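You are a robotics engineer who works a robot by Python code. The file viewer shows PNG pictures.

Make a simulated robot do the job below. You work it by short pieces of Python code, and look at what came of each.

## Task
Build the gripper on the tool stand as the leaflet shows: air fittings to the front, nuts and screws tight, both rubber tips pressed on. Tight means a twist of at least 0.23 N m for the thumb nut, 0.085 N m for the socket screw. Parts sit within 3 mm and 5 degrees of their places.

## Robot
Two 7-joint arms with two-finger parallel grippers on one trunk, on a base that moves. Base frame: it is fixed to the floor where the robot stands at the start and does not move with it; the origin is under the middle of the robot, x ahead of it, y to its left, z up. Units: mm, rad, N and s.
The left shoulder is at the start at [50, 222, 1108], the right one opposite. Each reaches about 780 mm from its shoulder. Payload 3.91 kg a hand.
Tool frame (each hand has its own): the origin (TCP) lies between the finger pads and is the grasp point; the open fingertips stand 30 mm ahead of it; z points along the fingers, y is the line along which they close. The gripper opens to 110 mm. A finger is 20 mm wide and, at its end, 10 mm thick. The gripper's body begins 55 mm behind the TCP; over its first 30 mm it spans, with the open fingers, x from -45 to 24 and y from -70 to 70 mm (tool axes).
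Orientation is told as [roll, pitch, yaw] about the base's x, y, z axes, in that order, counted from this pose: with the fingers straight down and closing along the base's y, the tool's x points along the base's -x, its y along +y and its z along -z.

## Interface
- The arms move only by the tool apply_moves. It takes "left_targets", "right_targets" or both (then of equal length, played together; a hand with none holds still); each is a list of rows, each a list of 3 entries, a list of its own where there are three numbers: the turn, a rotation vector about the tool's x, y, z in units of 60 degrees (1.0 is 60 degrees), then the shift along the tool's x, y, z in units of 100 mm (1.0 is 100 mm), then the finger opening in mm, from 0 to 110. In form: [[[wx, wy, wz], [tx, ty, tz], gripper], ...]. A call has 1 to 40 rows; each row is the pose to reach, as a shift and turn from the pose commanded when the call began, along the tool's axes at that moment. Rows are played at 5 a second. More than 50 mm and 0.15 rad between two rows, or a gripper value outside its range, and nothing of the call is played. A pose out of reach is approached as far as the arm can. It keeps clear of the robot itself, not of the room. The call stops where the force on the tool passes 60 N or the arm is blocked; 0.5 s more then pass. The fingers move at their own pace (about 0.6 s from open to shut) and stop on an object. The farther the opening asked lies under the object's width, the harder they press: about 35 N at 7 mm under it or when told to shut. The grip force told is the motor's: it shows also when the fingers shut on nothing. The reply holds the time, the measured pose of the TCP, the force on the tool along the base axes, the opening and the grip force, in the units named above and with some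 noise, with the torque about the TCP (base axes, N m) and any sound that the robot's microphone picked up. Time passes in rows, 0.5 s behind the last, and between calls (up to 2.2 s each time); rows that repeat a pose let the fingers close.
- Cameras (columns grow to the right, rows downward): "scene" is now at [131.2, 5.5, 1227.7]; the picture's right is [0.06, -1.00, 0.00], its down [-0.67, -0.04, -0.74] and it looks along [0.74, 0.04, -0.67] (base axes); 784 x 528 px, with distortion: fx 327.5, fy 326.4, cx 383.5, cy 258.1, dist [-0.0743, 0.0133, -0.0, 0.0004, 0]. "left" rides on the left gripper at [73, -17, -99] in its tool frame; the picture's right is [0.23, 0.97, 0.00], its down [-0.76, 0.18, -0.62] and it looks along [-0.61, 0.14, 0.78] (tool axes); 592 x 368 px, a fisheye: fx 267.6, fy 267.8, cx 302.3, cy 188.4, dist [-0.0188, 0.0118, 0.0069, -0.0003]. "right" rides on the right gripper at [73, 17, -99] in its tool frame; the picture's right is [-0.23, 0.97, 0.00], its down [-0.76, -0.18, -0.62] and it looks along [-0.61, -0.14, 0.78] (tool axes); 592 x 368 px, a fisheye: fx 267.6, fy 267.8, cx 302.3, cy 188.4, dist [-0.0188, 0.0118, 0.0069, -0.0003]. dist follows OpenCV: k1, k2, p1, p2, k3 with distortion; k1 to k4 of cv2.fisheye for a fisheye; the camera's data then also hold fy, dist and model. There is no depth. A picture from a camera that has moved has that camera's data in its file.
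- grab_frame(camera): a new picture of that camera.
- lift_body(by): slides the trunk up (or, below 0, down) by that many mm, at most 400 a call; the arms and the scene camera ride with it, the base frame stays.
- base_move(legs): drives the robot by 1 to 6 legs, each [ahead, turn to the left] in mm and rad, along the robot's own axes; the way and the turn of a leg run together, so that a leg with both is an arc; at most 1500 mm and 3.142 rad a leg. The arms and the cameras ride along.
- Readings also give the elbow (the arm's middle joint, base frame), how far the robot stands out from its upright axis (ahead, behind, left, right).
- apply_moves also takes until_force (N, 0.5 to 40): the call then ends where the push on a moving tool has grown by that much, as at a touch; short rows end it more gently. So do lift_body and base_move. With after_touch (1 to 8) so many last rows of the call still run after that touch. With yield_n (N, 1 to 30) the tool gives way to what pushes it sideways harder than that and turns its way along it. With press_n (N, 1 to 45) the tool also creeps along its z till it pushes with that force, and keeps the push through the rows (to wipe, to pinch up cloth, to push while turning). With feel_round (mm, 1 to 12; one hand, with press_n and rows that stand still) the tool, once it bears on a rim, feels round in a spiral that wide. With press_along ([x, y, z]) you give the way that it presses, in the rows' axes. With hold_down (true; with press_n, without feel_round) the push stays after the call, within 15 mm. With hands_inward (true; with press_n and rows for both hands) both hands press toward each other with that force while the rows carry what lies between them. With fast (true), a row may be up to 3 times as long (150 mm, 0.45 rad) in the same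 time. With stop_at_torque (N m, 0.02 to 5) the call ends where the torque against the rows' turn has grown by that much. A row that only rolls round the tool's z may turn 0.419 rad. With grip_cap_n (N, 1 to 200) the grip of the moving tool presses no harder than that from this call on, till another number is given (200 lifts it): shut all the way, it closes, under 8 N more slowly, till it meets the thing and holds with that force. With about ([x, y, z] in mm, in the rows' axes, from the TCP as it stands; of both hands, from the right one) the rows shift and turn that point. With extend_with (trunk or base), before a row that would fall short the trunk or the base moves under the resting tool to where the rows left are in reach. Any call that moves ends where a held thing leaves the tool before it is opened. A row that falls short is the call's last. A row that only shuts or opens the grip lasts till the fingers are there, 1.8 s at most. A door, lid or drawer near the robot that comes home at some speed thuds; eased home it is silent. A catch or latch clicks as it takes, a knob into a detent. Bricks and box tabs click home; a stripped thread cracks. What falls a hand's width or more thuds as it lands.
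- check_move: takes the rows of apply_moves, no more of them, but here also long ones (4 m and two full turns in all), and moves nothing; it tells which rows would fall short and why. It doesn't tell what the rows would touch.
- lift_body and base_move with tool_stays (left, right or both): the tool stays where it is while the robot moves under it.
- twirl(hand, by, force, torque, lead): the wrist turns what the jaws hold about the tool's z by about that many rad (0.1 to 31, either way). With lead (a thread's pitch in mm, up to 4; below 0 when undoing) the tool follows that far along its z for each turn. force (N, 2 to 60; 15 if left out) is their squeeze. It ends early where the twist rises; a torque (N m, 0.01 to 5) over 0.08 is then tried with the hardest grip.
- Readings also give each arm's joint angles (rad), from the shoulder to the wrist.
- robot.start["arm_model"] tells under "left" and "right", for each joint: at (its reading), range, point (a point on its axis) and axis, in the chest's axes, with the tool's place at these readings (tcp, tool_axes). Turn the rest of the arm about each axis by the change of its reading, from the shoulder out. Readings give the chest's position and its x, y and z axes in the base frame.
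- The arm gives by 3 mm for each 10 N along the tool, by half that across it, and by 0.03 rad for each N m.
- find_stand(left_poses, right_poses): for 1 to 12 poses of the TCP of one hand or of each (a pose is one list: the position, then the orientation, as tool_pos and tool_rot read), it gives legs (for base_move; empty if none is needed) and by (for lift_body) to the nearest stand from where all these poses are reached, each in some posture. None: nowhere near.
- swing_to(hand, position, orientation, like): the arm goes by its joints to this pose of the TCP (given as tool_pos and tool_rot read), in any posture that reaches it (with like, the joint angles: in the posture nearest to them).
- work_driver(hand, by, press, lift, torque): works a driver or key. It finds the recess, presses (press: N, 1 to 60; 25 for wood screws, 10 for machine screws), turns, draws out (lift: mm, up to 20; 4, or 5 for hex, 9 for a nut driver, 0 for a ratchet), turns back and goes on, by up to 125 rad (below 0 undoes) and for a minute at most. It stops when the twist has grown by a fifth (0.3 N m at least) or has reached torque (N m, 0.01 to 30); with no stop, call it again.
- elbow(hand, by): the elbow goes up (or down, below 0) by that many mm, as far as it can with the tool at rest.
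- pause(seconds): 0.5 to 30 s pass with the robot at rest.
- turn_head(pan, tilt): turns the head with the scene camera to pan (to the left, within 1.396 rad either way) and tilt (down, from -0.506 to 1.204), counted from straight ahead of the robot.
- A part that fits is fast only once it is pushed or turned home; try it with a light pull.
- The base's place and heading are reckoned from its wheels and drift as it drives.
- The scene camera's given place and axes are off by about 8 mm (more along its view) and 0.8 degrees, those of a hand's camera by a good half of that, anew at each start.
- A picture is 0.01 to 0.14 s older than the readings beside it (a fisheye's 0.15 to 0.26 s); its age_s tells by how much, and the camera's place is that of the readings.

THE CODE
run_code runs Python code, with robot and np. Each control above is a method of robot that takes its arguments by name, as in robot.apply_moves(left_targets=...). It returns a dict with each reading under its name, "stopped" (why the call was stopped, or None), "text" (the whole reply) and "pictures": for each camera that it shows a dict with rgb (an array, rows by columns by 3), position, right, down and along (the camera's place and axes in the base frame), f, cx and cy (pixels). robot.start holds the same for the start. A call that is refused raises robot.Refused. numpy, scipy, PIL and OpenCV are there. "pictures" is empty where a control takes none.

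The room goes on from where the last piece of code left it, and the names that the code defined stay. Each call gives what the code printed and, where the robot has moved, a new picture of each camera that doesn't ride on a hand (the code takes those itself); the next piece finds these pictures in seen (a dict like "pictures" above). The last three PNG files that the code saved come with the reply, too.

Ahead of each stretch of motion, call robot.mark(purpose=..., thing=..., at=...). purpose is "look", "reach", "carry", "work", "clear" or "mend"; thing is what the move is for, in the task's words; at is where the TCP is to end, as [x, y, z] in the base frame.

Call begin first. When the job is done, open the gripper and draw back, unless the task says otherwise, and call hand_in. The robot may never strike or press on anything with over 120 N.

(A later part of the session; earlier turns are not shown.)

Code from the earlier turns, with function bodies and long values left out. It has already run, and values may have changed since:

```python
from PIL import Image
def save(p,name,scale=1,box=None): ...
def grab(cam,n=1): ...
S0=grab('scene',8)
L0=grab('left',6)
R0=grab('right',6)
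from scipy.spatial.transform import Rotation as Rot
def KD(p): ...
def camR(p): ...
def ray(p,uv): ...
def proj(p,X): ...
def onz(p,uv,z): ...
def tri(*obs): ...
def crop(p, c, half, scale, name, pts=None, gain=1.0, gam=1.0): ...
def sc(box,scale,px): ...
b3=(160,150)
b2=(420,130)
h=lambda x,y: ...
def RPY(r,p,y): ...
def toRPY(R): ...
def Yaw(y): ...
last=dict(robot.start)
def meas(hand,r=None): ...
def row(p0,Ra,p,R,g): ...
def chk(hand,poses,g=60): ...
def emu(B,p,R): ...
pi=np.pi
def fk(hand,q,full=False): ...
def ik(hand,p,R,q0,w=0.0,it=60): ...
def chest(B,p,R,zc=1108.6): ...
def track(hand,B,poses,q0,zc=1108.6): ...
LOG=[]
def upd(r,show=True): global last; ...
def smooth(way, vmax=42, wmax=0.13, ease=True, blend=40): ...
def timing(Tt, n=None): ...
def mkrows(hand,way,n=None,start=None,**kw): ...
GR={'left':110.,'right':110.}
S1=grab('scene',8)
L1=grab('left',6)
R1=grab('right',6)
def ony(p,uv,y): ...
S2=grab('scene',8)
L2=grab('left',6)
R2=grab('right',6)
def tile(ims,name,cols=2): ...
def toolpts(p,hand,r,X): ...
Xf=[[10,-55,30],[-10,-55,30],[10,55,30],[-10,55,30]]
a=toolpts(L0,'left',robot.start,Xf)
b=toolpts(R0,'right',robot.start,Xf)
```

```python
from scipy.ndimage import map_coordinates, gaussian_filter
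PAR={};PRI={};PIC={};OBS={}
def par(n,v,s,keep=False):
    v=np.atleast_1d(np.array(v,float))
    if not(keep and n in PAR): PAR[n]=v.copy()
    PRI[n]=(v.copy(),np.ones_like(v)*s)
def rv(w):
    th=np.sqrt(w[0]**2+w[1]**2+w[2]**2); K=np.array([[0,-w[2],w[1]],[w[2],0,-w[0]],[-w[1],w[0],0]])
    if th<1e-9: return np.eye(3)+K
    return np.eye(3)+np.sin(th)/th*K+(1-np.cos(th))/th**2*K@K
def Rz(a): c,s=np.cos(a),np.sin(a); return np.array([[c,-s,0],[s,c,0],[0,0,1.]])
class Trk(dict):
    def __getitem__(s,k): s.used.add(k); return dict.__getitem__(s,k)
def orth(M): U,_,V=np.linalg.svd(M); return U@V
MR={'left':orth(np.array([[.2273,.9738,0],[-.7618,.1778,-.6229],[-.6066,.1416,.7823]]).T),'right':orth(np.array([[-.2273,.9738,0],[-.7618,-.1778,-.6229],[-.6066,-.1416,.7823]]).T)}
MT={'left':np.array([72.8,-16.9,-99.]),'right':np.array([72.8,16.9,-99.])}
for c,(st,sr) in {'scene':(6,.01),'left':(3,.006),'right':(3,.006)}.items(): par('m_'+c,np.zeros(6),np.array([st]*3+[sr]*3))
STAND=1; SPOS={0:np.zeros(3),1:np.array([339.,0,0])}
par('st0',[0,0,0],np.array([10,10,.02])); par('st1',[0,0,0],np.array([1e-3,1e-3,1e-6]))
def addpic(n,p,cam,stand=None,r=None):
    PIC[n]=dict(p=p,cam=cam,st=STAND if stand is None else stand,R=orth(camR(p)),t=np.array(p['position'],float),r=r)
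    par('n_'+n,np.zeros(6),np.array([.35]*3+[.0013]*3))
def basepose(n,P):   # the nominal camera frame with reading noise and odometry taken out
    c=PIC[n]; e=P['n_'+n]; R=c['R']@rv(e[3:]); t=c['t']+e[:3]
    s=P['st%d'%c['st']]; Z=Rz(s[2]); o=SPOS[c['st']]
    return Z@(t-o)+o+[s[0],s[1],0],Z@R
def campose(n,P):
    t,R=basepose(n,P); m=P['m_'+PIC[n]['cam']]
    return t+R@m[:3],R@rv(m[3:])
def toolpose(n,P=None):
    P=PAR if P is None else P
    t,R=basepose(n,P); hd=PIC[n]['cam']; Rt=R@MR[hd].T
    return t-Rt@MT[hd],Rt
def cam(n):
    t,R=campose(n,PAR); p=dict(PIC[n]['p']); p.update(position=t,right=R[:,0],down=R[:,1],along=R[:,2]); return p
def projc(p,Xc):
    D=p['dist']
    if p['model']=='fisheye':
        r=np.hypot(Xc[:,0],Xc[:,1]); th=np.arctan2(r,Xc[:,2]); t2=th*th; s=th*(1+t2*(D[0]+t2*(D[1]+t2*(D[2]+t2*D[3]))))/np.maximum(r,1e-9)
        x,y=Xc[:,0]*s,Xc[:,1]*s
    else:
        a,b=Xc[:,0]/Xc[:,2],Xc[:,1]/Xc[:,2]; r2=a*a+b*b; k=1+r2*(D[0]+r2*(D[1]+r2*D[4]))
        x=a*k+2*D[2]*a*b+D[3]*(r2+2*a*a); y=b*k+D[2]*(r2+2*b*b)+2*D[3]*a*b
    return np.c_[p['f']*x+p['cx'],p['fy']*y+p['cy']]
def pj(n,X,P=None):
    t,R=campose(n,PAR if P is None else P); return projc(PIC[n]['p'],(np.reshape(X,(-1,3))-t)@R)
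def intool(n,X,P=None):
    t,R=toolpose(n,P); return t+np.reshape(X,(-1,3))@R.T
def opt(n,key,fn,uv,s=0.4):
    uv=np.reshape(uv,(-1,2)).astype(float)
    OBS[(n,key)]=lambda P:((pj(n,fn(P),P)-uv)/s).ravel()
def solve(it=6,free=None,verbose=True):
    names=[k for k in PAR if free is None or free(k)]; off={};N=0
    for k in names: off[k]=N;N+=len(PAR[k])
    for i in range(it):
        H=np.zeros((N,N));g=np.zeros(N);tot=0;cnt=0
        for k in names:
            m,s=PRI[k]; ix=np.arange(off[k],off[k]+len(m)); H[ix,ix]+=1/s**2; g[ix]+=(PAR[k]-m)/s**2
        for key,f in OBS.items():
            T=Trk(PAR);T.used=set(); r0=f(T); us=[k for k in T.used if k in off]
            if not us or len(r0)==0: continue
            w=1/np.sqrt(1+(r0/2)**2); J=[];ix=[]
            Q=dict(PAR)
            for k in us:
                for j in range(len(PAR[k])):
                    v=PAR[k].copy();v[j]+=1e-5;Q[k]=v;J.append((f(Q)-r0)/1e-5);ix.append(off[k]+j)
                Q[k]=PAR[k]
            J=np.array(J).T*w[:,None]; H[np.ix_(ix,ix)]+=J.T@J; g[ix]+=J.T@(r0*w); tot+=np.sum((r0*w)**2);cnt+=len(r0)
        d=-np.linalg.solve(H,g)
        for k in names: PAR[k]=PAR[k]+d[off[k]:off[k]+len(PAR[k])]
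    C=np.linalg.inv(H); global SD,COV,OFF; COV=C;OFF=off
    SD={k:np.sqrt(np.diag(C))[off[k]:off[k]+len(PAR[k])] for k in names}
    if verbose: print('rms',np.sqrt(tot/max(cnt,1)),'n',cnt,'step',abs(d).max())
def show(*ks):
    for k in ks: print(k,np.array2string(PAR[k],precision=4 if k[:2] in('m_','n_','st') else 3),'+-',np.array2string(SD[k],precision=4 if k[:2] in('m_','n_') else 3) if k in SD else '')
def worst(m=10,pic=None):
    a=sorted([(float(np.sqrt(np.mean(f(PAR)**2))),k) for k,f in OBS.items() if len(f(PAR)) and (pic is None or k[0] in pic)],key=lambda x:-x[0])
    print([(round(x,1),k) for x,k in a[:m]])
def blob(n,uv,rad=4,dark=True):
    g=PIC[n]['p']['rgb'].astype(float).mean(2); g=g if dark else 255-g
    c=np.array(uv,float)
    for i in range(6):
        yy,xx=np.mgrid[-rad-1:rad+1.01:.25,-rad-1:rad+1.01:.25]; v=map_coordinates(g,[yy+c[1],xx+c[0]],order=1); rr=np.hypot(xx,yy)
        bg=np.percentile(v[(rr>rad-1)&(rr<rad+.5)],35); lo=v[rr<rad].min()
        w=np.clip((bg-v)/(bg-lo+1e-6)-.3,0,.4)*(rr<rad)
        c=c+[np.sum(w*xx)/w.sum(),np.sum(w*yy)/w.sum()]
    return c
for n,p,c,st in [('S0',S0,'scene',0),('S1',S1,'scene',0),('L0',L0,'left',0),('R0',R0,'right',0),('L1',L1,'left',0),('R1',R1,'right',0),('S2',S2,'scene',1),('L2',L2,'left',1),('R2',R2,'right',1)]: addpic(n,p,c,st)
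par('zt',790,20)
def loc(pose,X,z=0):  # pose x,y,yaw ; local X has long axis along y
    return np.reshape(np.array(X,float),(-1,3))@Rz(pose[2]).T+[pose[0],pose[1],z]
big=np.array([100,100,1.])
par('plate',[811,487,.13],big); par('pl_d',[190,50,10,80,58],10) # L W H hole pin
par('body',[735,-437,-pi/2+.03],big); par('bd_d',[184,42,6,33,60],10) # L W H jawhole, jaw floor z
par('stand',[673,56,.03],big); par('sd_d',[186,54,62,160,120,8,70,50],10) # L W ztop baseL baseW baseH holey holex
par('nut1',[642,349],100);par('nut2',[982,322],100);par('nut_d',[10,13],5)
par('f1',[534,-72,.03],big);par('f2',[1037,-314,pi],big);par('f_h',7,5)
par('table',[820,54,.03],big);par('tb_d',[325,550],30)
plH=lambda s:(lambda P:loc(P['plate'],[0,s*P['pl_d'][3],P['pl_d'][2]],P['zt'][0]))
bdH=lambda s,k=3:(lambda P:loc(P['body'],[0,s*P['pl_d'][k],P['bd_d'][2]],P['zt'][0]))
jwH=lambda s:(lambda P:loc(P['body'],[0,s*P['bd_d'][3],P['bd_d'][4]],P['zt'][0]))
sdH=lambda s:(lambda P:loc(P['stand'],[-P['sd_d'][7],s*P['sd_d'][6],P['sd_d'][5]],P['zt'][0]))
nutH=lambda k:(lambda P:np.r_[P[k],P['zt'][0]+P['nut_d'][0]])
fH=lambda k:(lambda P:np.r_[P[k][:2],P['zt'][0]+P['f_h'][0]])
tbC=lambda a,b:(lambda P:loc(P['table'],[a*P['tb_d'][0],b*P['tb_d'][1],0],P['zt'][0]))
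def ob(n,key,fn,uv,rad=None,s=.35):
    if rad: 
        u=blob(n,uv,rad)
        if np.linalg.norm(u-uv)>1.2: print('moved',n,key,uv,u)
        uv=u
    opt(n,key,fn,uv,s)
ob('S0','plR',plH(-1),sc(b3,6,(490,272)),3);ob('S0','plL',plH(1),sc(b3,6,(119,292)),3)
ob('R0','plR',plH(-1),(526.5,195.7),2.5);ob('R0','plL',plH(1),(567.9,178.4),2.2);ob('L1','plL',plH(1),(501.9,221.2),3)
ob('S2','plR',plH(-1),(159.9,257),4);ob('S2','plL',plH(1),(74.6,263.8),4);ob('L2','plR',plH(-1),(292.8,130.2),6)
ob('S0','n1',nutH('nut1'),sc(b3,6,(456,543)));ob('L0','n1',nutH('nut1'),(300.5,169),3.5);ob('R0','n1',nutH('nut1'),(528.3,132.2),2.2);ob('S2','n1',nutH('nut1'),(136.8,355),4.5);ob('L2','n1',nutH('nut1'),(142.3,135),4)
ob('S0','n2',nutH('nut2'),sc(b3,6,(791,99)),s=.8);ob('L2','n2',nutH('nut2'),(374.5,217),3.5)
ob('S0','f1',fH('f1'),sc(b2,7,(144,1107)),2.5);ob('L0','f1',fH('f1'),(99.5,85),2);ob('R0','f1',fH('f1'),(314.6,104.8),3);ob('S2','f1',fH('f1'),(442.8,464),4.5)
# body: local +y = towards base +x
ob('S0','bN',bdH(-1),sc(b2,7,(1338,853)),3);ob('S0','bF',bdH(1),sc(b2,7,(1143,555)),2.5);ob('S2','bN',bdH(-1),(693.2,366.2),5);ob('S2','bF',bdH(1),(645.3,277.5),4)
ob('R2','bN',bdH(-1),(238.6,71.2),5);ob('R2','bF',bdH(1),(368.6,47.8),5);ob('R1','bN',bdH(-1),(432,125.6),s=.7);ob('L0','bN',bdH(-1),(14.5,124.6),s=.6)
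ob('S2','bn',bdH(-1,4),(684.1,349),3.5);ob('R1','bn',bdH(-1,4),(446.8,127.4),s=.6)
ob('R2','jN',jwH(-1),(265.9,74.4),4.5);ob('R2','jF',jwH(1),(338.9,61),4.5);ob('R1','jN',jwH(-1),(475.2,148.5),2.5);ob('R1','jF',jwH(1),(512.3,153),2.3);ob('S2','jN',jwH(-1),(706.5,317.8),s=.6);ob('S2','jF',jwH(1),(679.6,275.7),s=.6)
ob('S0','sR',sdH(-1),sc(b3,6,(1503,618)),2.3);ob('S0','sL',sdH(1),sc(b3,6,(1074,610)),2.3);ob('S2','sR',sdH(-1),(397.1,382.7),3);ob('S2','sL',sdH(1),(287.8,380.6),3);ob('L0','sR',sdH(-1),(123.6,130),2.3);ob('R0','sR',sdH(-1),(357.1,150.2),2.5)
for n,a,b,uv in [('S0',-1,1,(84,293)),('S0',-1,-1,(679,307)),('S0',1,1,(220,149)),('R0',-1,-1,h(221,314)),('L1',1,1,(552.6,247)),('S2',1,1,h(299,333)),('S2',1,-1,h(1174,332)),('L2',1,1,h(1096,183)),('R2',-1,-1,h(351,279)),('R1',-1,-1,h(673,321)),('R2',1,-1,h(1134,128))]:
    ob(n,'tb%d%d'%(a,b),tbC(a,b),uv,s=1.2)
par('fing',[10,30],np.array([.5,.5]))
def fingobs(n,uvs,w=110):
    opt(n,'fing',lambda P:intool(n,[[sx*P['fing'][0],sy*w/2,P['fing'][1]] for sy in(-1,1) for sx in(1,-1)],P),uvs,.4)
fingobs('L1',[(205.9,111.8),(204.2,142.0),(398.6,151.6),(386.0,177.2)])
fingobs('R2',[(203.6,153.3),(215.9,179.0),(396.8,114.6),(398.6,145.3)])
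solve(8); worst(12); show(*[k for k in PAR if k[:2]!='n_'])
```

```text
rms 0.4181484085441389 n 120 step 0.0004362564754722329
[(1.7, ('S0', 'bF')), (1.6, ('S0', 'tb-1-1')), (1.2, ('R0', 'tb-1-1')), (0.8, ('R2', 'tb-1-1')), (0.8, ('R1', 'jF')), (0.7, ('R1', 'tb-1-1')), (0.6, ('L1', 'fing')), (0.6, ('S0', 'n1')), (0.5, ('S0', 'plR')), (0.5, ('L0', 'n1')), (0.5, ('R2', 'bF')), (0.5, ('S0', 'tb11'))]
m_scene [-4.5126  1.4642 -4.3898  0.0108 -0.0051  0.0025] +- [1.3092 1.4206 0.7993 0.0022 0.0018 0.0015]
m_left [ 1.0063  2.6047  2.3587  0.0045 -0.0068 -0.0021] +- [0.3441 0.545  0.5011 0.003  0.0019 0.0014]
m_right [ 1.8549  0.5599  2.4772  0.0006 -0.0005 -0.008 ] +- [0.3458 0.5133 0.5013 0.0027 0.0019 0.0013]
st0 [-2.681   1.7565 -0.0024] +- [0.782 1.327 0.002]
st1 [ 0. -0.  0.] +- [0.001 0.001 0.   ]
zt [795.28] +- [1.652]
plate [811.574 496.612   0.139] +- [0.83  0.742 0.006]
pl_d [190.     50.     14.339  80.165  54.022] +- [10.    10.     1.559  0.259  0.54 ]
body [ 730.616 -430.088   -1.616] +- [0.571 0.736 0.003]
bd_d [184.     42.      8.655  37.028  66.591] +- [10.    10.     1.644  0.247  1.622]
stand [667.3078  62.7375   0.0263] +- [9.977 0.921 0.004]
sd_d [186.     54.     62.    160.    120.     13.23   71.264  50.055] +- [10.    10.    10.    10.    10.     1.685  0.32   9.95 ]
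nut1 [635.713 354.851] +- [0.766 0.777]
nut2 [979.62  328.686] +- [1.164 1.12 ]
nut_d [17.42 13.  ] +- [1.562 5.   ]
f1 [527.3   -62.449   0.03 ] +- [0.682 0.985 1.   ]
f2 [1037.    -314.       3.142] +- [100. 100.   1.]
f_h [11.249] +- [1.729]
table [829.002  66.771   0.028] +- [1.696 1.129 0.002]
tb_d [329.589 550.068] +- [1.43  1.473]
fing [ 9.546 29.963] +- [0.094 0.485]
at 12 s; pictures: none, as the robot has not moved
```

```python
from PIL import ImageDraw
def hitbox(o,X,box,shr=0.25):
    c,R,hf=box; a=(o-c)@R; d=(X-o)@R; hf=np.array(hf)-shr
    with np.errstate(divide='ignore',invalid='ignore'):
        t1=(-hf-a)/d;t2=(hf-a)/d
    tn=np.minimum(t1,t2).max(1);tf=np.maximum(t1,t2).min(1)
    return (tn<tf)&(tf>0)&(tn<1)
def handboxes(t,R,w):
    B=[(t+R@np.array([-10,0,-85.]),R,(36,76,31))]
    for s in(1,-1):
        B.append((t+R@np.array([0,s*(w/2+5.5),-12.]),R,(11.5,6.5,43.5))); B.append((t+R@np.array([0,s*(w/2+9),-25.]),R,(12,10,33)))
    return B
def occl(n):
    c=PIC[n]; B=[]
    if c['cam']!='scene': B+=handboxes(*toolpose(n),c.get('w',110))
    for t,R,w in c.get('hands',[]): B+=handboxes(t,R,w)
    return B
def measure(n,X,X2,rng=2.5,minc=5,pol=None):
    img=PIC[n].get('f')
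    if img is None: img=PIC[n]['f']=gaussian_filter(255*(PIC[n]['p']['rgb']/255.)**.8,(.5,.5,0))
    u=pj(n,X); tg=pj(n,X2)-u; tg/=np.linalg.norm(tg,axis=1)[:,None]+1e-12; nn=np.c_[-tg[:,1],tg[:,0]]
    ss=np.arange(-rng-1,rng+1.01,.125)
    pr=0
    for dt in(-1,0,1):
        q=u[:,None,:]+nn[:,None,:]*ss[None,:,None]+dt*tg[:,None,:]
        pr=pr+np.stack([map_coordinates(img[...,k],[q[...,1],q[...,0]],order=1,mode='nearest') for k in range(3)],-1)/3
    gv=pr[:,8:]-pr[:,:-8]; g=np.linalg.norm(gv,axis=2); s2=ss[4:-4]
    i=np.argmax(g[:,4:-4]*np.exp(-(s2[4:-4]/(rng*1.5))**2),1)+4; out=np.zeros(len(u)); ok=np.zeros(len(u),bool)
    H_,W_=img.shape[:2]
    for k in range(len(u)):
        j=i[k]
        while 0<j<len(s2)-1 and max(g[k,j-1],g[k,j+1])>g[k,j]: j+=1 if g[k,j+1]>g[k,j-1] else -1
        if j<4 or j>len(s2)-5: continue
        w=np.clip(g[k]-.6*g[k,j],0,None)*(abs(s2-s2[j])<1.3); out[k]=(w*s2).sum()/(w.sum()+1e-9)
        ok[k]=g[k,j]>minc and 3<u[k,0]<W_-4 and 2<u[k,1]<H_-3
    return u+nn*out[:,None],nn,ok
DRAW={}
def boxobs(n,key,bf,others=(),rng=2.5,s=.5,sel=None,step=4,sep=2.2,minc=5,sil=False):
    c,R,hf=bf(PAR); hf=np.array(hf,float); o=campose(n,PAR)[0]; a=(o-c)@R
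    Ls=[];Ds=[];Id=[]
    for ax in range(3):
        b1,b2=[k for k in range(3) if k!=ax]
        for s1 in(1,-1):
            for s2 in(1,-1):
                v1=s1*a[b1]>hf[b1];v2=s2*a[b2]>hf[b2]
                if not(v1 or v2) or (sil and v1 and v2): continue
                e=np.zeros((2,3));e[:,b1]=s1;e[:,b2]=s2;e[:,ax]=(-1,1)
                ln=np.linalg.norm(np.diff(pj(n,c+(e*hf)@R.T),axis=0))
                if ln<6: continue
                m=int(min(25,max(1,(ln-5)/step)+1)); mg=min(.8,5/ln)
                for t in np.linspace(-1+mg,1-mg,m):
                    q=e[0].copy();q[ax]=t;d=np.zeros(3);d[ax]=1;Ls.append(q);Ds.append(d);Id.append((ax,s1,s2))
    if not Ls: return
    Ls=np.array(Ls);Ds=np.array(Ds);X=c+(Ls*hf)@R.T;X2=X+.2*Ds@R.T
    ok=np.ones(len(X),bool)
    for B in occl(n): ok&=~hitbox(o,X,B,-1)
    for f in others: ok&=~hitbox(o,X,f(PAR),.25)
    u0=pj(n,X); uv,nn,k2=measure(n,X,X2,rng,minc); ok&=k2
    for k in range(len(X)):   # skip edges that lie too close to a parallel one
        ax=Id[k][0]
        for b in range(3):
            if b==ax: continue
            q=Ls[k].copy();q[b]*=-1; ob_=[z for z in range(3) if z not in(ax,b)][0]
            if Ls[k][ob_]*a[ob_]>hf[ob_] and abs((pj(n,c+(q*hf)@R.T)[0]-u0[k])@nn[k])<sep: ok[k]=False
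    if sel is not None: ok&=np.array([sel(l,u) for l,u in zip(Ls,u0)])
    Ls,uv,nn=Ls[ok],uv[ok],nn[ok]
    if len(Ls)==0: OBS.pop((n,key),None); return
    def f(P):
        c,R,hf=bf(P); return np.sum((pj(n,c+(Ls*hf)@R.T,P)-uv)*nn,1)/s
    OBS[(n,key)]=f; DRAW[(n,key)]=uv
def circobs(n,key,cf,others=(),rng=2,s=.5,sel=None,m=20,minc=5):
    th=np.linspace(0,2*pi,m,endpoint=False); E=np.c_[np.cos(th),np.sin(th),0*th]; E2=np.c_[np.cos(th+.02),np.sin(th+.02),0*th]
    c,R,r=cf(PAR); X=c+r*E@R.T; o=campose(n,PAR)[0]
    uv,nn,ok=measure(n,X,c+r*E2@R.T,rng,minc)
    for B in occl(n): ok&=~hitbox(o,X,B,-1)
    for f in others: ok&=~hitbox(o,X,f(PAR),.25)
    if sel is not None: ok&=np.array([sel(x-c,o-c) for x in X])
    E,uv,nn=E[ok],uv[ok],nn[ok]
    if len(E)==0: OBS.pop((n,key),None); return
    def f(P):
        c,R,r=cf(P); return np.sum((pj(n,c+r*E@R.T,P)-uv)*nn,1)/s
    OBS[(n,key)]=f; DRAW[(n,key)]=uv
def mkbox(pose,z0,z1,W,L,cx=0,cy=0): return loc(pose,[cx,cy,(z0+z1)/2])[0],Rz(pose[2]),np.array([W/2,L/2,(z1-z0)/2])
def view(n,X,half,scale,name=None,boxes=(),circs=(),pts=(),gam=.7,gain=1.,meas_=False):
    c=pj(n,X)[0] if len(np.ravel(X))==3 else X
    im=crop(PIC[n]['p'],c,half,scale,None,gam=gam,gain=gain); x0,y0=int(c[0]-half[0]),int(c[1]-half[1]); d=ImageDraw.Draw(im)
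    T=lambda u:[((q[0]-x0+.5)*scale,(q[1]-y0+.5)*scale) for q in u]
    o=campose(n,PAR)[0]
    for b in boxes:
        cc,R,hf=b(PAR) if callable(b) else b; a=(o-cc)@R
        for ax in range(3):
            b1,b2=[k for k in range(3) if k!=ax]
            for s1 in(1,-1):
                for s2 in(1,-1):
                    if not(s1*a[b1]>hf[b1] or s2*a[b2]>hf[b2]): continue
                    e=np.zeros((12,3));e[:,b1]=s1;e[:,b2]=s2;e[:,ax]=np.linspace(-1,1,12)
                    d.line(T(pj(n,cc+(e*hf)@R.T)),fill=(0,255,0))
    for b in circs:
        cc,R,r=b(PAR) if callable(b) else b; th=np.linspace(0,2*pi,40)
        d.line(T(pj(n,cc+r*np.c_[np.cos(th),np.sin(th),0*th]@R.T)),fill=(0,255,255))
    for p in pts:
        (x,y),=T(pj(n,p)); d.line([x-5,y,x+5,y],fill=(255,0,255)); d.line([x,y-5,x,y+5],fill=(255,0,255))
    if meas_:
        for k,uv in DRAW.items():
            if k[0]==n and k in OBS:
                for x,y in T(uv): d.ellipse([x-1.5,y-1.5,x+1.5,y+1.5],fill=(255,0,0))
    if name: im.save(name)
    return im
PAR['zt'][:]=798.5
for k,i in(('pl_d',2),('bd_d',2),('bd_d',4),('sd_d',5),('nut_d',0),('f_h',0)): PAR[k][i]-=3.2
zt=lambda P:P['zt'][0]
plB=lambda P:mkbox(P['plate'],zt(P),zt(P)+P['pl_d'][2],P['pl_d'][1],P['pl_d'][0])
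bdB=lambda P:mkbox(P['body'],zt(P),zt(P)+P['bd_d'][2],P['bd_d'][1],P['bd_d'][0])
par('sd_t',10,3)
sdT=lambda P:mkbox(P['stand'],zt(P)+P['sd_d'][2]-P['sd_t'][0],zt(P)+P['sd_d'][2],P['sd_d'][1],P['sd_d'][0])
sdB=lambda P:mkbox(P['stand'],zt(P),zt(P)+P['sd_d'][5],P['sd_d'][4],P['sd_d'][3])
for nm,obs in {'FR':[('S2',(417.9,347.2)),('R0',(349.8,183)),('L0',(102.6,152.8)),('S0',sc(b3,6,(1584,440)))],'BR':[('S2',(415.5,308.4)),('R0',(354,209.4)),('S0',sc(b3,6,(1578,350)))],'FL':[('S2',(262.5,344.4)),('S0',sc(b3,6,(997,433)))],'studR':[('S2',(406.3,311)),('R0',(365.1,210.7)),('L0',(101.2,176.3))]}.items():
    print(nm,tri(*[(cam(n),np.array(u)) for n,u in obs]))
```

```text
FR (array([642.92, -32.8 , 862.71]), [[-0.1, 0.2], [0.2, 1.0], [-0.3, -0.0], [-0.2, 0.7]])
BR (array([699.01, -32.19, 862.22]), [[0.7, 0.2], [0.0, 0.3], [-0.5, 0.1]])
FL (array([637.82, 156.27, 864.16]), [[0.3, 0.1], [-0.2, -0.1]])
studR (array([670.58, -17.45, 898.51]), [[0.1, 0.6], [-0.0, 0.3], [0.1, 0.2]])
at 12 s; pictures: none, as the robot has not moved
```

```python
PAR['sd_d'][:]=[189,56,64.5,162,120,10,71.3,52]; PAR['stand'][:]=[668.4,62.5,.027]
solve(3,free=lambda k:k[:2] not in('sd','zt') and k!='stand')
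def plate_edges(n,rng=2.5): boxobs(n,'plB',plB,rng=rng,sil=(n!='S2'))
def stand_edges(n,rng=2.5,others=[]):
    boxobs(n,'sdT',sdT,others,rng=rng,sel=lambda l,u:l[2]==1 and (l[0]!=-1),s=.5); boxobs(n,'sdB',sdB,[sdT]+others,rng=rng,sel=lambda l,u:l[2]==1 and l[0]!=1,s=.6)
    boxobs(n,'sdTf',sdT,others,rng=rng,sel=lambda l,u:l[2]==1 and (l[0]==-1),s=1.5)
nutC=lambda k:(lambda P:(np.r_[P[k],zt(P)+P['nut_d'][0]],np.eye(3),P['nut_d'][1]))
nutC0=lambda k:(lambda P:(np.r_[P[k],zt(P)],np.eye(3),P['nut_d'][1]))
far=lambda x,o:x[:2]@o[:2]<0
near=lambda x,o:x[:2]@o[:2]>0.3*np.linalg.norm(x[:2])*np.linalg.norm(o[:2])
PAR['nut_d'][1]=15; PAR['pl_d'][:2]=[190,56]
for rng in (4,2.5,1.5):
    for n in('S2','L2','S0','L1','R0'): plate_edges(n,rng)
    for n in('S2','S0','R0','L0'): stand_edges(n,rng)
    for n in('S2','L2','L0','S0'):
        circobs(n,'n1t',nutC('nut1'),sel=far,rng=rng); circobs(n,'n1b',nutC0('nut1'),sel=near,rng=rng,s=.8)
    solve(3)
worst(12); show(*[k for k in PAR if k[:2]!='n_'])
tile([view('S2',[811,496,810],(70,40),5,None,[plB]),view('L2',[815,450,810],(70,75),5,None,[plB],meas_=True),view('S2',[660,62,840],(88,55),4,None,[sdT,sdB],meas_=True),view('S2',[636,355,810],(25,25),10,None,circs=[nutC('nut1'),nutC0('nut1')],meas_=True)],'a.png')
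```

```text
rms 0.4671165347895569 n 120 step 0.062268879322079106
rms 0.5213091476595649 n 634 step 0.16704107111017558
rms 0.4607878302458486 n 636 step 0.01727250840746456
rms 0.3792048694291114 n 637 step 0.006573889681297615
[(2.1, ('S0', 'tb-1-1')), (1.9, ('R2', 'tb-1-1')), (1.7, ('L2', 'n1b')), (1.5, ('R0', 'tb-1-1')), (1.5, ('S0', 'bF')), (1.2, ('S0', 'n1b')), (1.1, ('S2', 'n1b')), (0.9, ('S0', 'tb-11')), (0.9, ('S2', 'n1')), (0.9, ('S0', 'n1')), (0.8, ('S0', 'sdT')), (0.8, ('R1', 'tb-1-1'))]
m_scene [-4.3712  2.8108 -4.7843  0.013  -0.0056  0.003 ] +- [1.1282 1.1837 0.7122 0.0019 0.0016 0.0013]
m_left [ 0.7621  2.7401  2.408   0.0054 -0.0054 -0.0014] +- [0.2871 0.5042 0.4964 0.0026 0.0015 0.0013]
m_right [ 1.7755  0.5601  2.4882  0.0005 -0.     -0.008 ] +- [0.3106 0.4959 0.497  0.0025 0.0017 0.0012]
st0 [-2.7465  1.9651 -0.0026] +- [0.708 1.092 0.001]
st1 [ 0. -0.  0.] +- [0.001 0.001 0.   ]
zt [798.623] +- [0.96]
plate [811.713 497.107   0.139] +- [0.543 0.618 0.002]
pl_d [190.032  55.786  11.379  80.238  54.028] +- [0.568 0.21  0.243 0.222 0.536]
body [ 730.636 -430.164   -1.617] +- [0.554 0.697 0.003]
bd_d [184.     42.      4.828  37.071  62.941] +- [10.    10.     1.187  0.239  1.14 ]
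stand [667.6244  62.9835   0.0273] +- [0.628 0.738 0.002]
sd_d [190.201  56.042  64.537 160.556 119.246   8.766  71.398  49.956] +- [0.487 0.379 0.757 0.443 0.904 0.771 0.281 0.512]
nut1 [636.207 355.893] +- [0.59  0.667]
nut2 [979.772 329.049] +- [1.097 1.044]
nut_d [14.163 13.776] +- [0.456 0.209]
f1 [527.293 -62.269   0.03 ] +- [0.637 0.868 1.   ]
f2 [1037.    -314.       3.142] +- [100. 100.   1.]
f_h [7.382] +- [1.165]
table [826.823  67.191   0.028] +- [1.329 1.092 0.002]
tb_d [328.39  548.545] +- [1.227 1.194]
fing [ 9.54  29.955] +- [0.094 0.484]
sd_t [10.] +- [3.]
at 12 s; pictures: a.png
```

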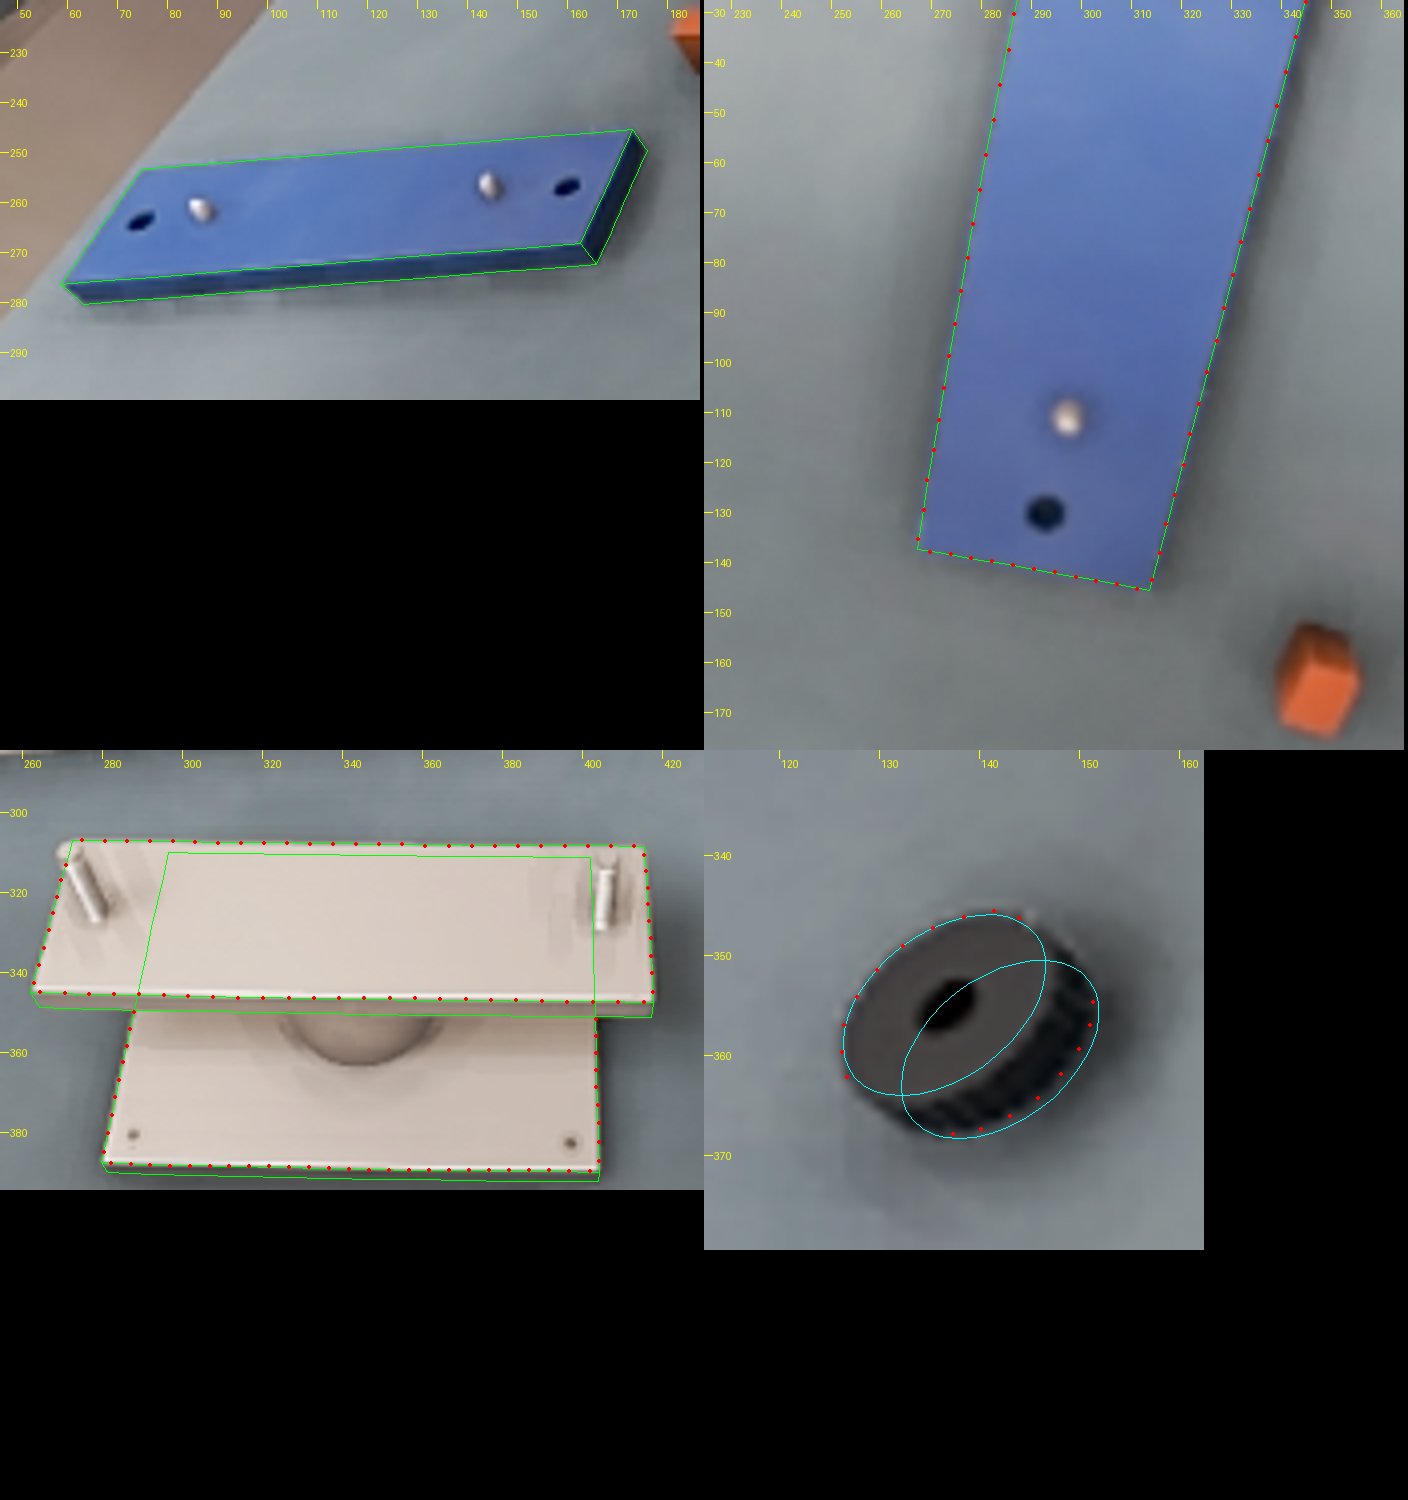

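```python
CMD={'left':(np.array([812.6,482.3,990.]),Yaw(-1.4515)),'right':(np.array([727.3,-442.6,1030.3]),Yaw(-1.583))}
def brief(r,hands):
    s='t=%.1f stopped=%s'%(r['clock'],r['stopped'])
    for hd in hands:
        p,R=meas(hd,r); c=CMD[hd]
        s+='\n %s p=%s rpy=%s dev=%s drot=%s F=%s T=%s w=%.1f grip=%.1f q=%s'%(hd,p,r[hd+'_tool_rot'],p-c[0],np.round(Rot.from_matrix(R@c[1].T).as_rotvec()*1000,0),r[hd+'_wrist_force'],r[hd+'_wrist_torque'],r[hd+'_gripper_width'],r[hd+'_finger_force'],np.round(r[hd+'_joint angles'],2))
    known=('clock','left_','right_','trunk travel','robot x','stands out','chest','head pan')
    ex=[l for l in r['text'].split('\n') if not l.startswith(known)]
    print(s,'\n chest z',r['chest position'][2],ex)
def go(hand,way,purpose=None,thing=None,hold=0,n=None,vmax=42,wmax=.13,blend=40,check=True,**kw):
    rows=mkrows(hand,way,n=n,start=CMD[hand],vmax=vmax,wmax=wmax,blend=blend)
    rows+= [rows[-1]]*hold
    if check:
        t=robot.check_move(**{hand+'_targets':rows})['text']
        if 'every row' not in t: print('CHECK',t); return None
    if purpose: robot.mark(purpose=purpose,thing=thing,at=[float(x) for x in way[-1][0]])
    r=upd(robot.apply_moves(**{hand+'_targets':rows},**kw),False)
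    CMD[hand]=(np.array(way[-1][0],float),way[-1][1]); GR[hand]=float(way[-1][2])
    brief(r,[hand])
    if r['stopped'] or 'press_n' in kw or 'yield_n' in kw: CMD[hand]=meas(hand,r)
    return r
def grip(hand,g,purpose=None,thing=None,n=1,**kw):
    if purpose: robot.mark(purpose=purpose,thing=thing,at=[float(x) for x in CMD[hand][0]])
    r=upd(robot.apply_moves(**{hand+'_targets':[[[0,0,0],[0,0,0],g]]*n},**kw),False); GR[hand]=float(g); brief(r,[hand]); return r
def snap(n,c,k=5):
    p=grab(c,k); addpic(n,p,c,r=last)
    if c!='scene':
        PIC[n]['w']=last[c+'_gripper_width']
        t,R=meas(c); 
        def f(P):
            tt,RR=toolpose(n,P); s=P['st%d'%PIC[n]['st']]; Z=Rz(s[2]); o=SPOS[PIC[n]['st']]
            E=(Z@R).T@RR
            return np.r_[(tt-(Z@(t-o)+o+[s[0],s[1],0]))/.4,np.array([E[2,1]-E[1,2],E[0,2]-E[2,0],E[1,0]-E[0,1]])/2/.0013]
        OBS[(n,'read')]=f
    PIC[n]['hands']=[(*meas(hd),last[hd+'_gripper_width']) for hd in('left','right') if hd!=c]
    return p
pp=PAR['plate']
go('left',[([pp[0],pp[1],875],Yaw(pp[2]-pi/2),78)],'reach','blue adapter plate')
snap('L3','left'); snap('S3','scene')
view('L3',(296,184),(296,184),2,'a.png',[plB],pts=[plH(-1)(PAR),nutH('nut2')(PAR)],gam=1)
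```

```text
t=13.0 stopped=None
 left p=[810.8 497.  876.5] rpy=[-0.002, -0.002, -1.435] dev=[-0.91 -0.11  1.5 ] drot=[-2.  2. -4.] F=[0.8, 0.5, 0.9] T=[0.0, 0.0, -0.03] w=77.9 grip=0.0 q=[ 0.81  1.53 -0.94  1.38  1.57 -1.44 -1.39] 
 chest z 1115.4 ["left joints allow a turn about the tool's z of: [1.571, -4.363]"]
at 13 s; pictures: scene, a.png
```

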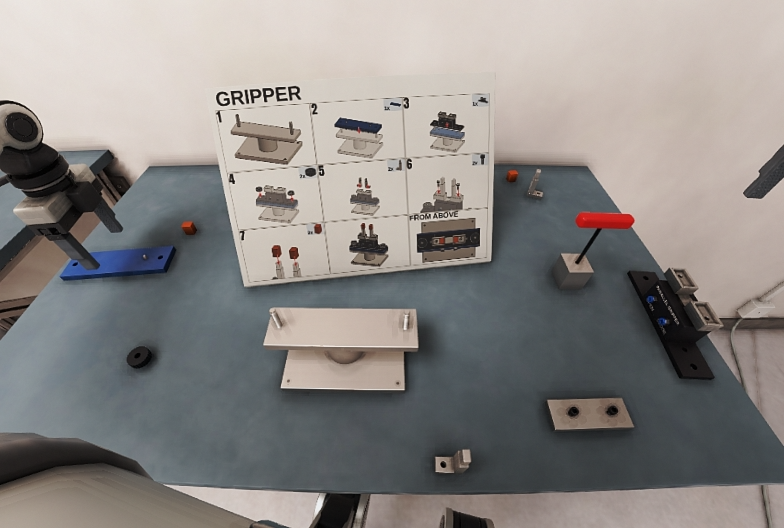

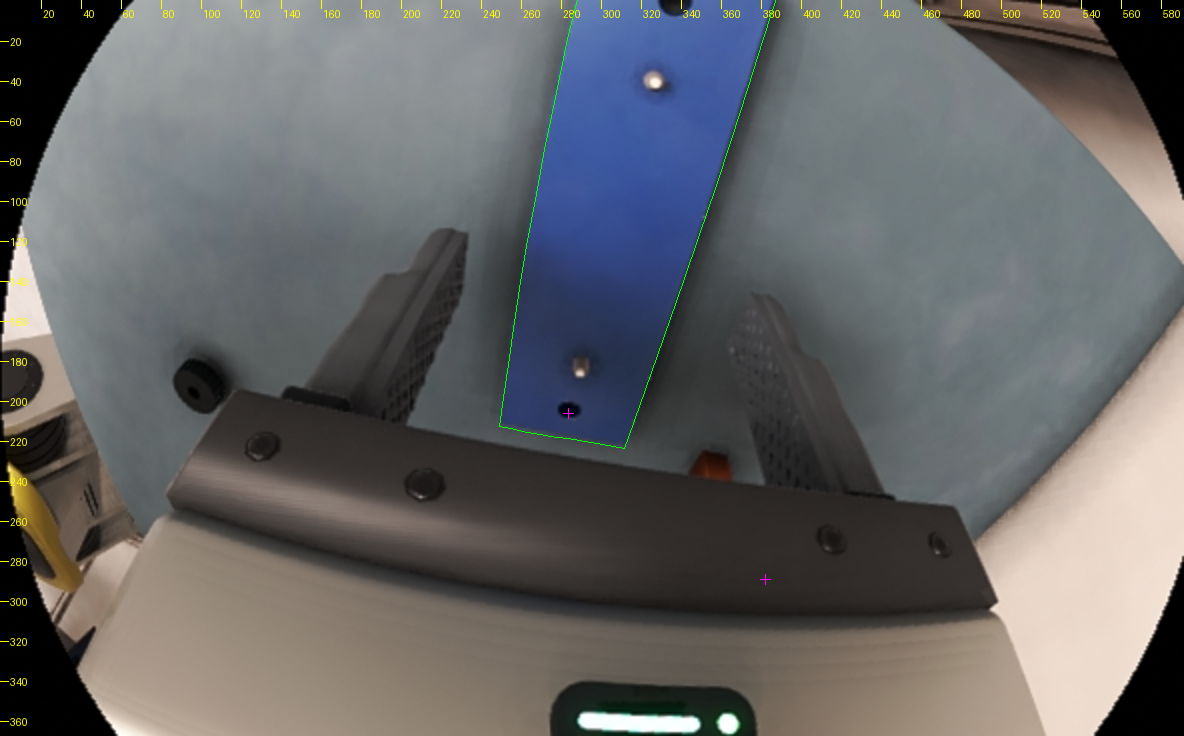

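```python
ob('L3','plR',plH(-1),(284,204),7); ob('L3','n1',nutH('nut1'),(96.5,195.5),4)
for rng in(3,1.5):
    plate_edges('L3',rng); circobs('L3','n1t',nutC('nut1'),sel=far,rng=rng); solve(3)
worst(8); show('m_left','zt','plate','pl_d','stand','sd_d','n_L3','n_L2','nut1','nut_d')
print(toolpose('L3')[0],toRPY(toolpose('L3')[1])*1000)
```

```text
rms 0.39148282600948886 n 689 step 0.08946986288739726
rms 0.3856802677581303 n 689 step 0.0031478320570522862
[(1.9, ('S0', 'tb-1-1')), (1.7, ('L2', 'n1b')), (1.6, ('S0', 'bF')), (1.5, ('R2', 'tb-1-1')), (1.4, ('R0', 'tb-1-1')), (1.4, ('L3', 'read')), (1.3, ('S0', 'n1b')), (1.1, ('S2', 'n1b'))]
m_left [ 0.7109  3.2012  2.4903  0.0085 -0.0049 -0.0019] +- [0.2725 0.465  0.4947 0.0022 0.0014 0.0012]
zt [797.234] +- [0.769]
plate [811.634 497.824   0.141] +- [0.336 0.467 0.001]
pl_d [190.362  55.983  11.332  80.27   54.046] +- [0.53  0.174 0.239 0.214 0.534]
stand [667.3564  62.8486   0.0284] +- [0.581 0.69  0.002]
sd_d [190.292  56.075  65.132 160.647 119.298   9.297  71.434  49.978] +- [0.478 0.378 0.704 0.436 0.902 0.72  0.279 0.511]
n_L3 [ 0.3249 -0.0316 -0.0509 -0.0003 -0.0007 -0.0001] +- [0.273  0.2568 0.2603 0.0009 0.0009 0.0009]
n_L2 [-0.0054  0.1184 -0.2846  0.001   0.001   0.0002] +- [0.2919 0.3115 0.3107 0.0011 0.001  0.0011]
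nut1 [635.841 356.215] +- [0.414 0.571]
nut_d [14.204 13.81 ] +- [0.402 0.2  ]
[809.66 496.76 877.05] [   -1.18    -1.7  -1434.58]
at 13 s; pictures: none, as the robot has not moved
```

```python
pp=PAR['plate']
go('left',[([pp[0]+.7,pp[1],829.3],Yaw(pp[2]-pi/2+.002),68)],'reach','blue adapter plate',vmax=25)
grip('left',45)
snap('L4','left')
view('L4',(296,184),(296,184),2,'a.png',[plB],pts=[plH(1)(PAR)],gam=1)
```

```text
t=14.4 stopped=None
 left p=[812.1 496.5 830.2] rpy=[-0.001, -0.003, -1.427] dev=[-0.23 -1.32  0.9 ] drot=[-3.  1.  1.] F=[0.9, 0.9, 2.0] T=[0.02, 0.07, 0.01] w=67.6 grip=0.1 q=[ 0.74  1.48 -0.98  1.32  1.56 -1.32 -1.39] 
 chest z 1115.4 ["left joints allow a turn about the tool's z of: [1.571, -4.363]"]
t=15.0 stopped=None
 left p=[811.7 496.6 830.2] rpy=[-0.001, -0.001, -1.427] dev=[-0.63 -1.22  0.9 ] drot=[-1.  1.  1.] F=[-0.3, -0.4, 2.5] T=[0.04, 0.04, -0.02] w=55.9 grip=35.7 q=[ 0.74  1.48 -0.98  1.32  1.56 -1.33 -1.39] 
 chest z 1115.4 ["left joints allow a turn about the tool's z of: [1.571, -4.363]"]
at 15 s; pictures: scene, a.png
```

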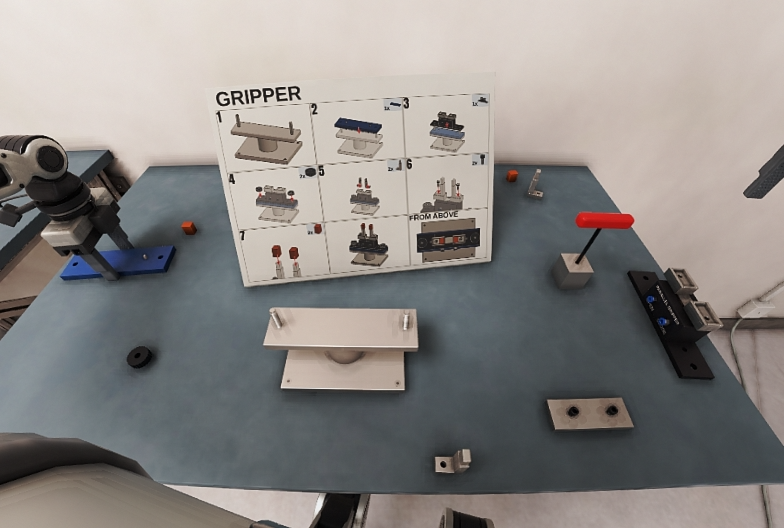

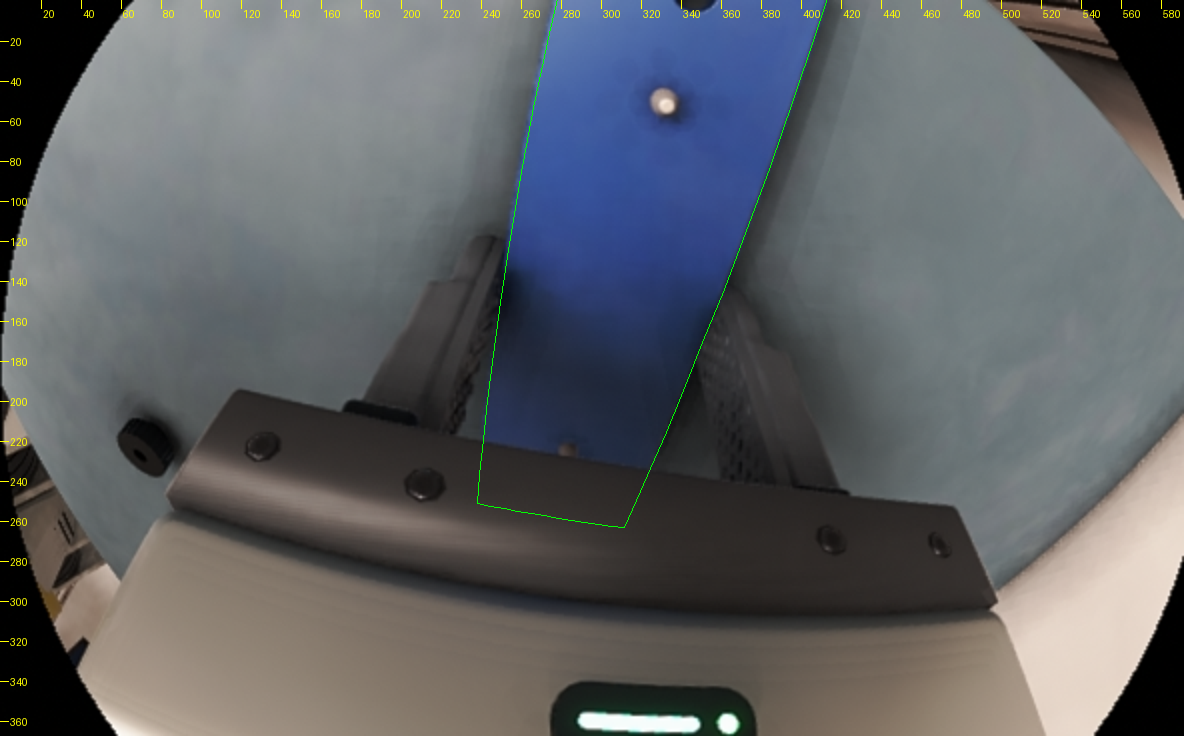

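```python
sp=PAR['stand']
tgt=loc(sp,[0,-1.2,0])[0]; tgt[2]=937
p0=CMD['left'][0]
go('left',[(p0+[0,0,60],CMD['left'][1],45),([700,300,955],Yaw(-1.49),45),([tgt[0],tgt[1]+15,952],Yaw(sp[2]-pi/2),45),(tgt,Yaw(sp[2]-pi/2),45)],'carry','blue adapter plate',hold=1)
snap('L5','left'); snap('S5','scene')
tile([view('L5',(296,184),(296,184),2,None,[sdT,sdB],gam=1),view('S5',[660,62,890],(118,75),5,None,[sdT])],'a.png',1)
```

```text
t=18.4 stopped=None
 left p=[667.1  61.8 935.7] rpy=[0.0, -0.001, -1.54] dev=[-0.29  0.15 -1.3 ] drot=[-1. -0.  2.] F=[1.1, -0.1, -3.1] T=[0.04, 0.0, 0.01] w=55.9 grip=35.2 q=[ 1.35  0.75 -1.3   2.31  1.53 -1.76  0.2 ] 
 chest z 1117.9 ["left joints allow a turn about the tool's z of: [3.142, -2.793]"]
at 18 s; pictures: scene, a.png
```

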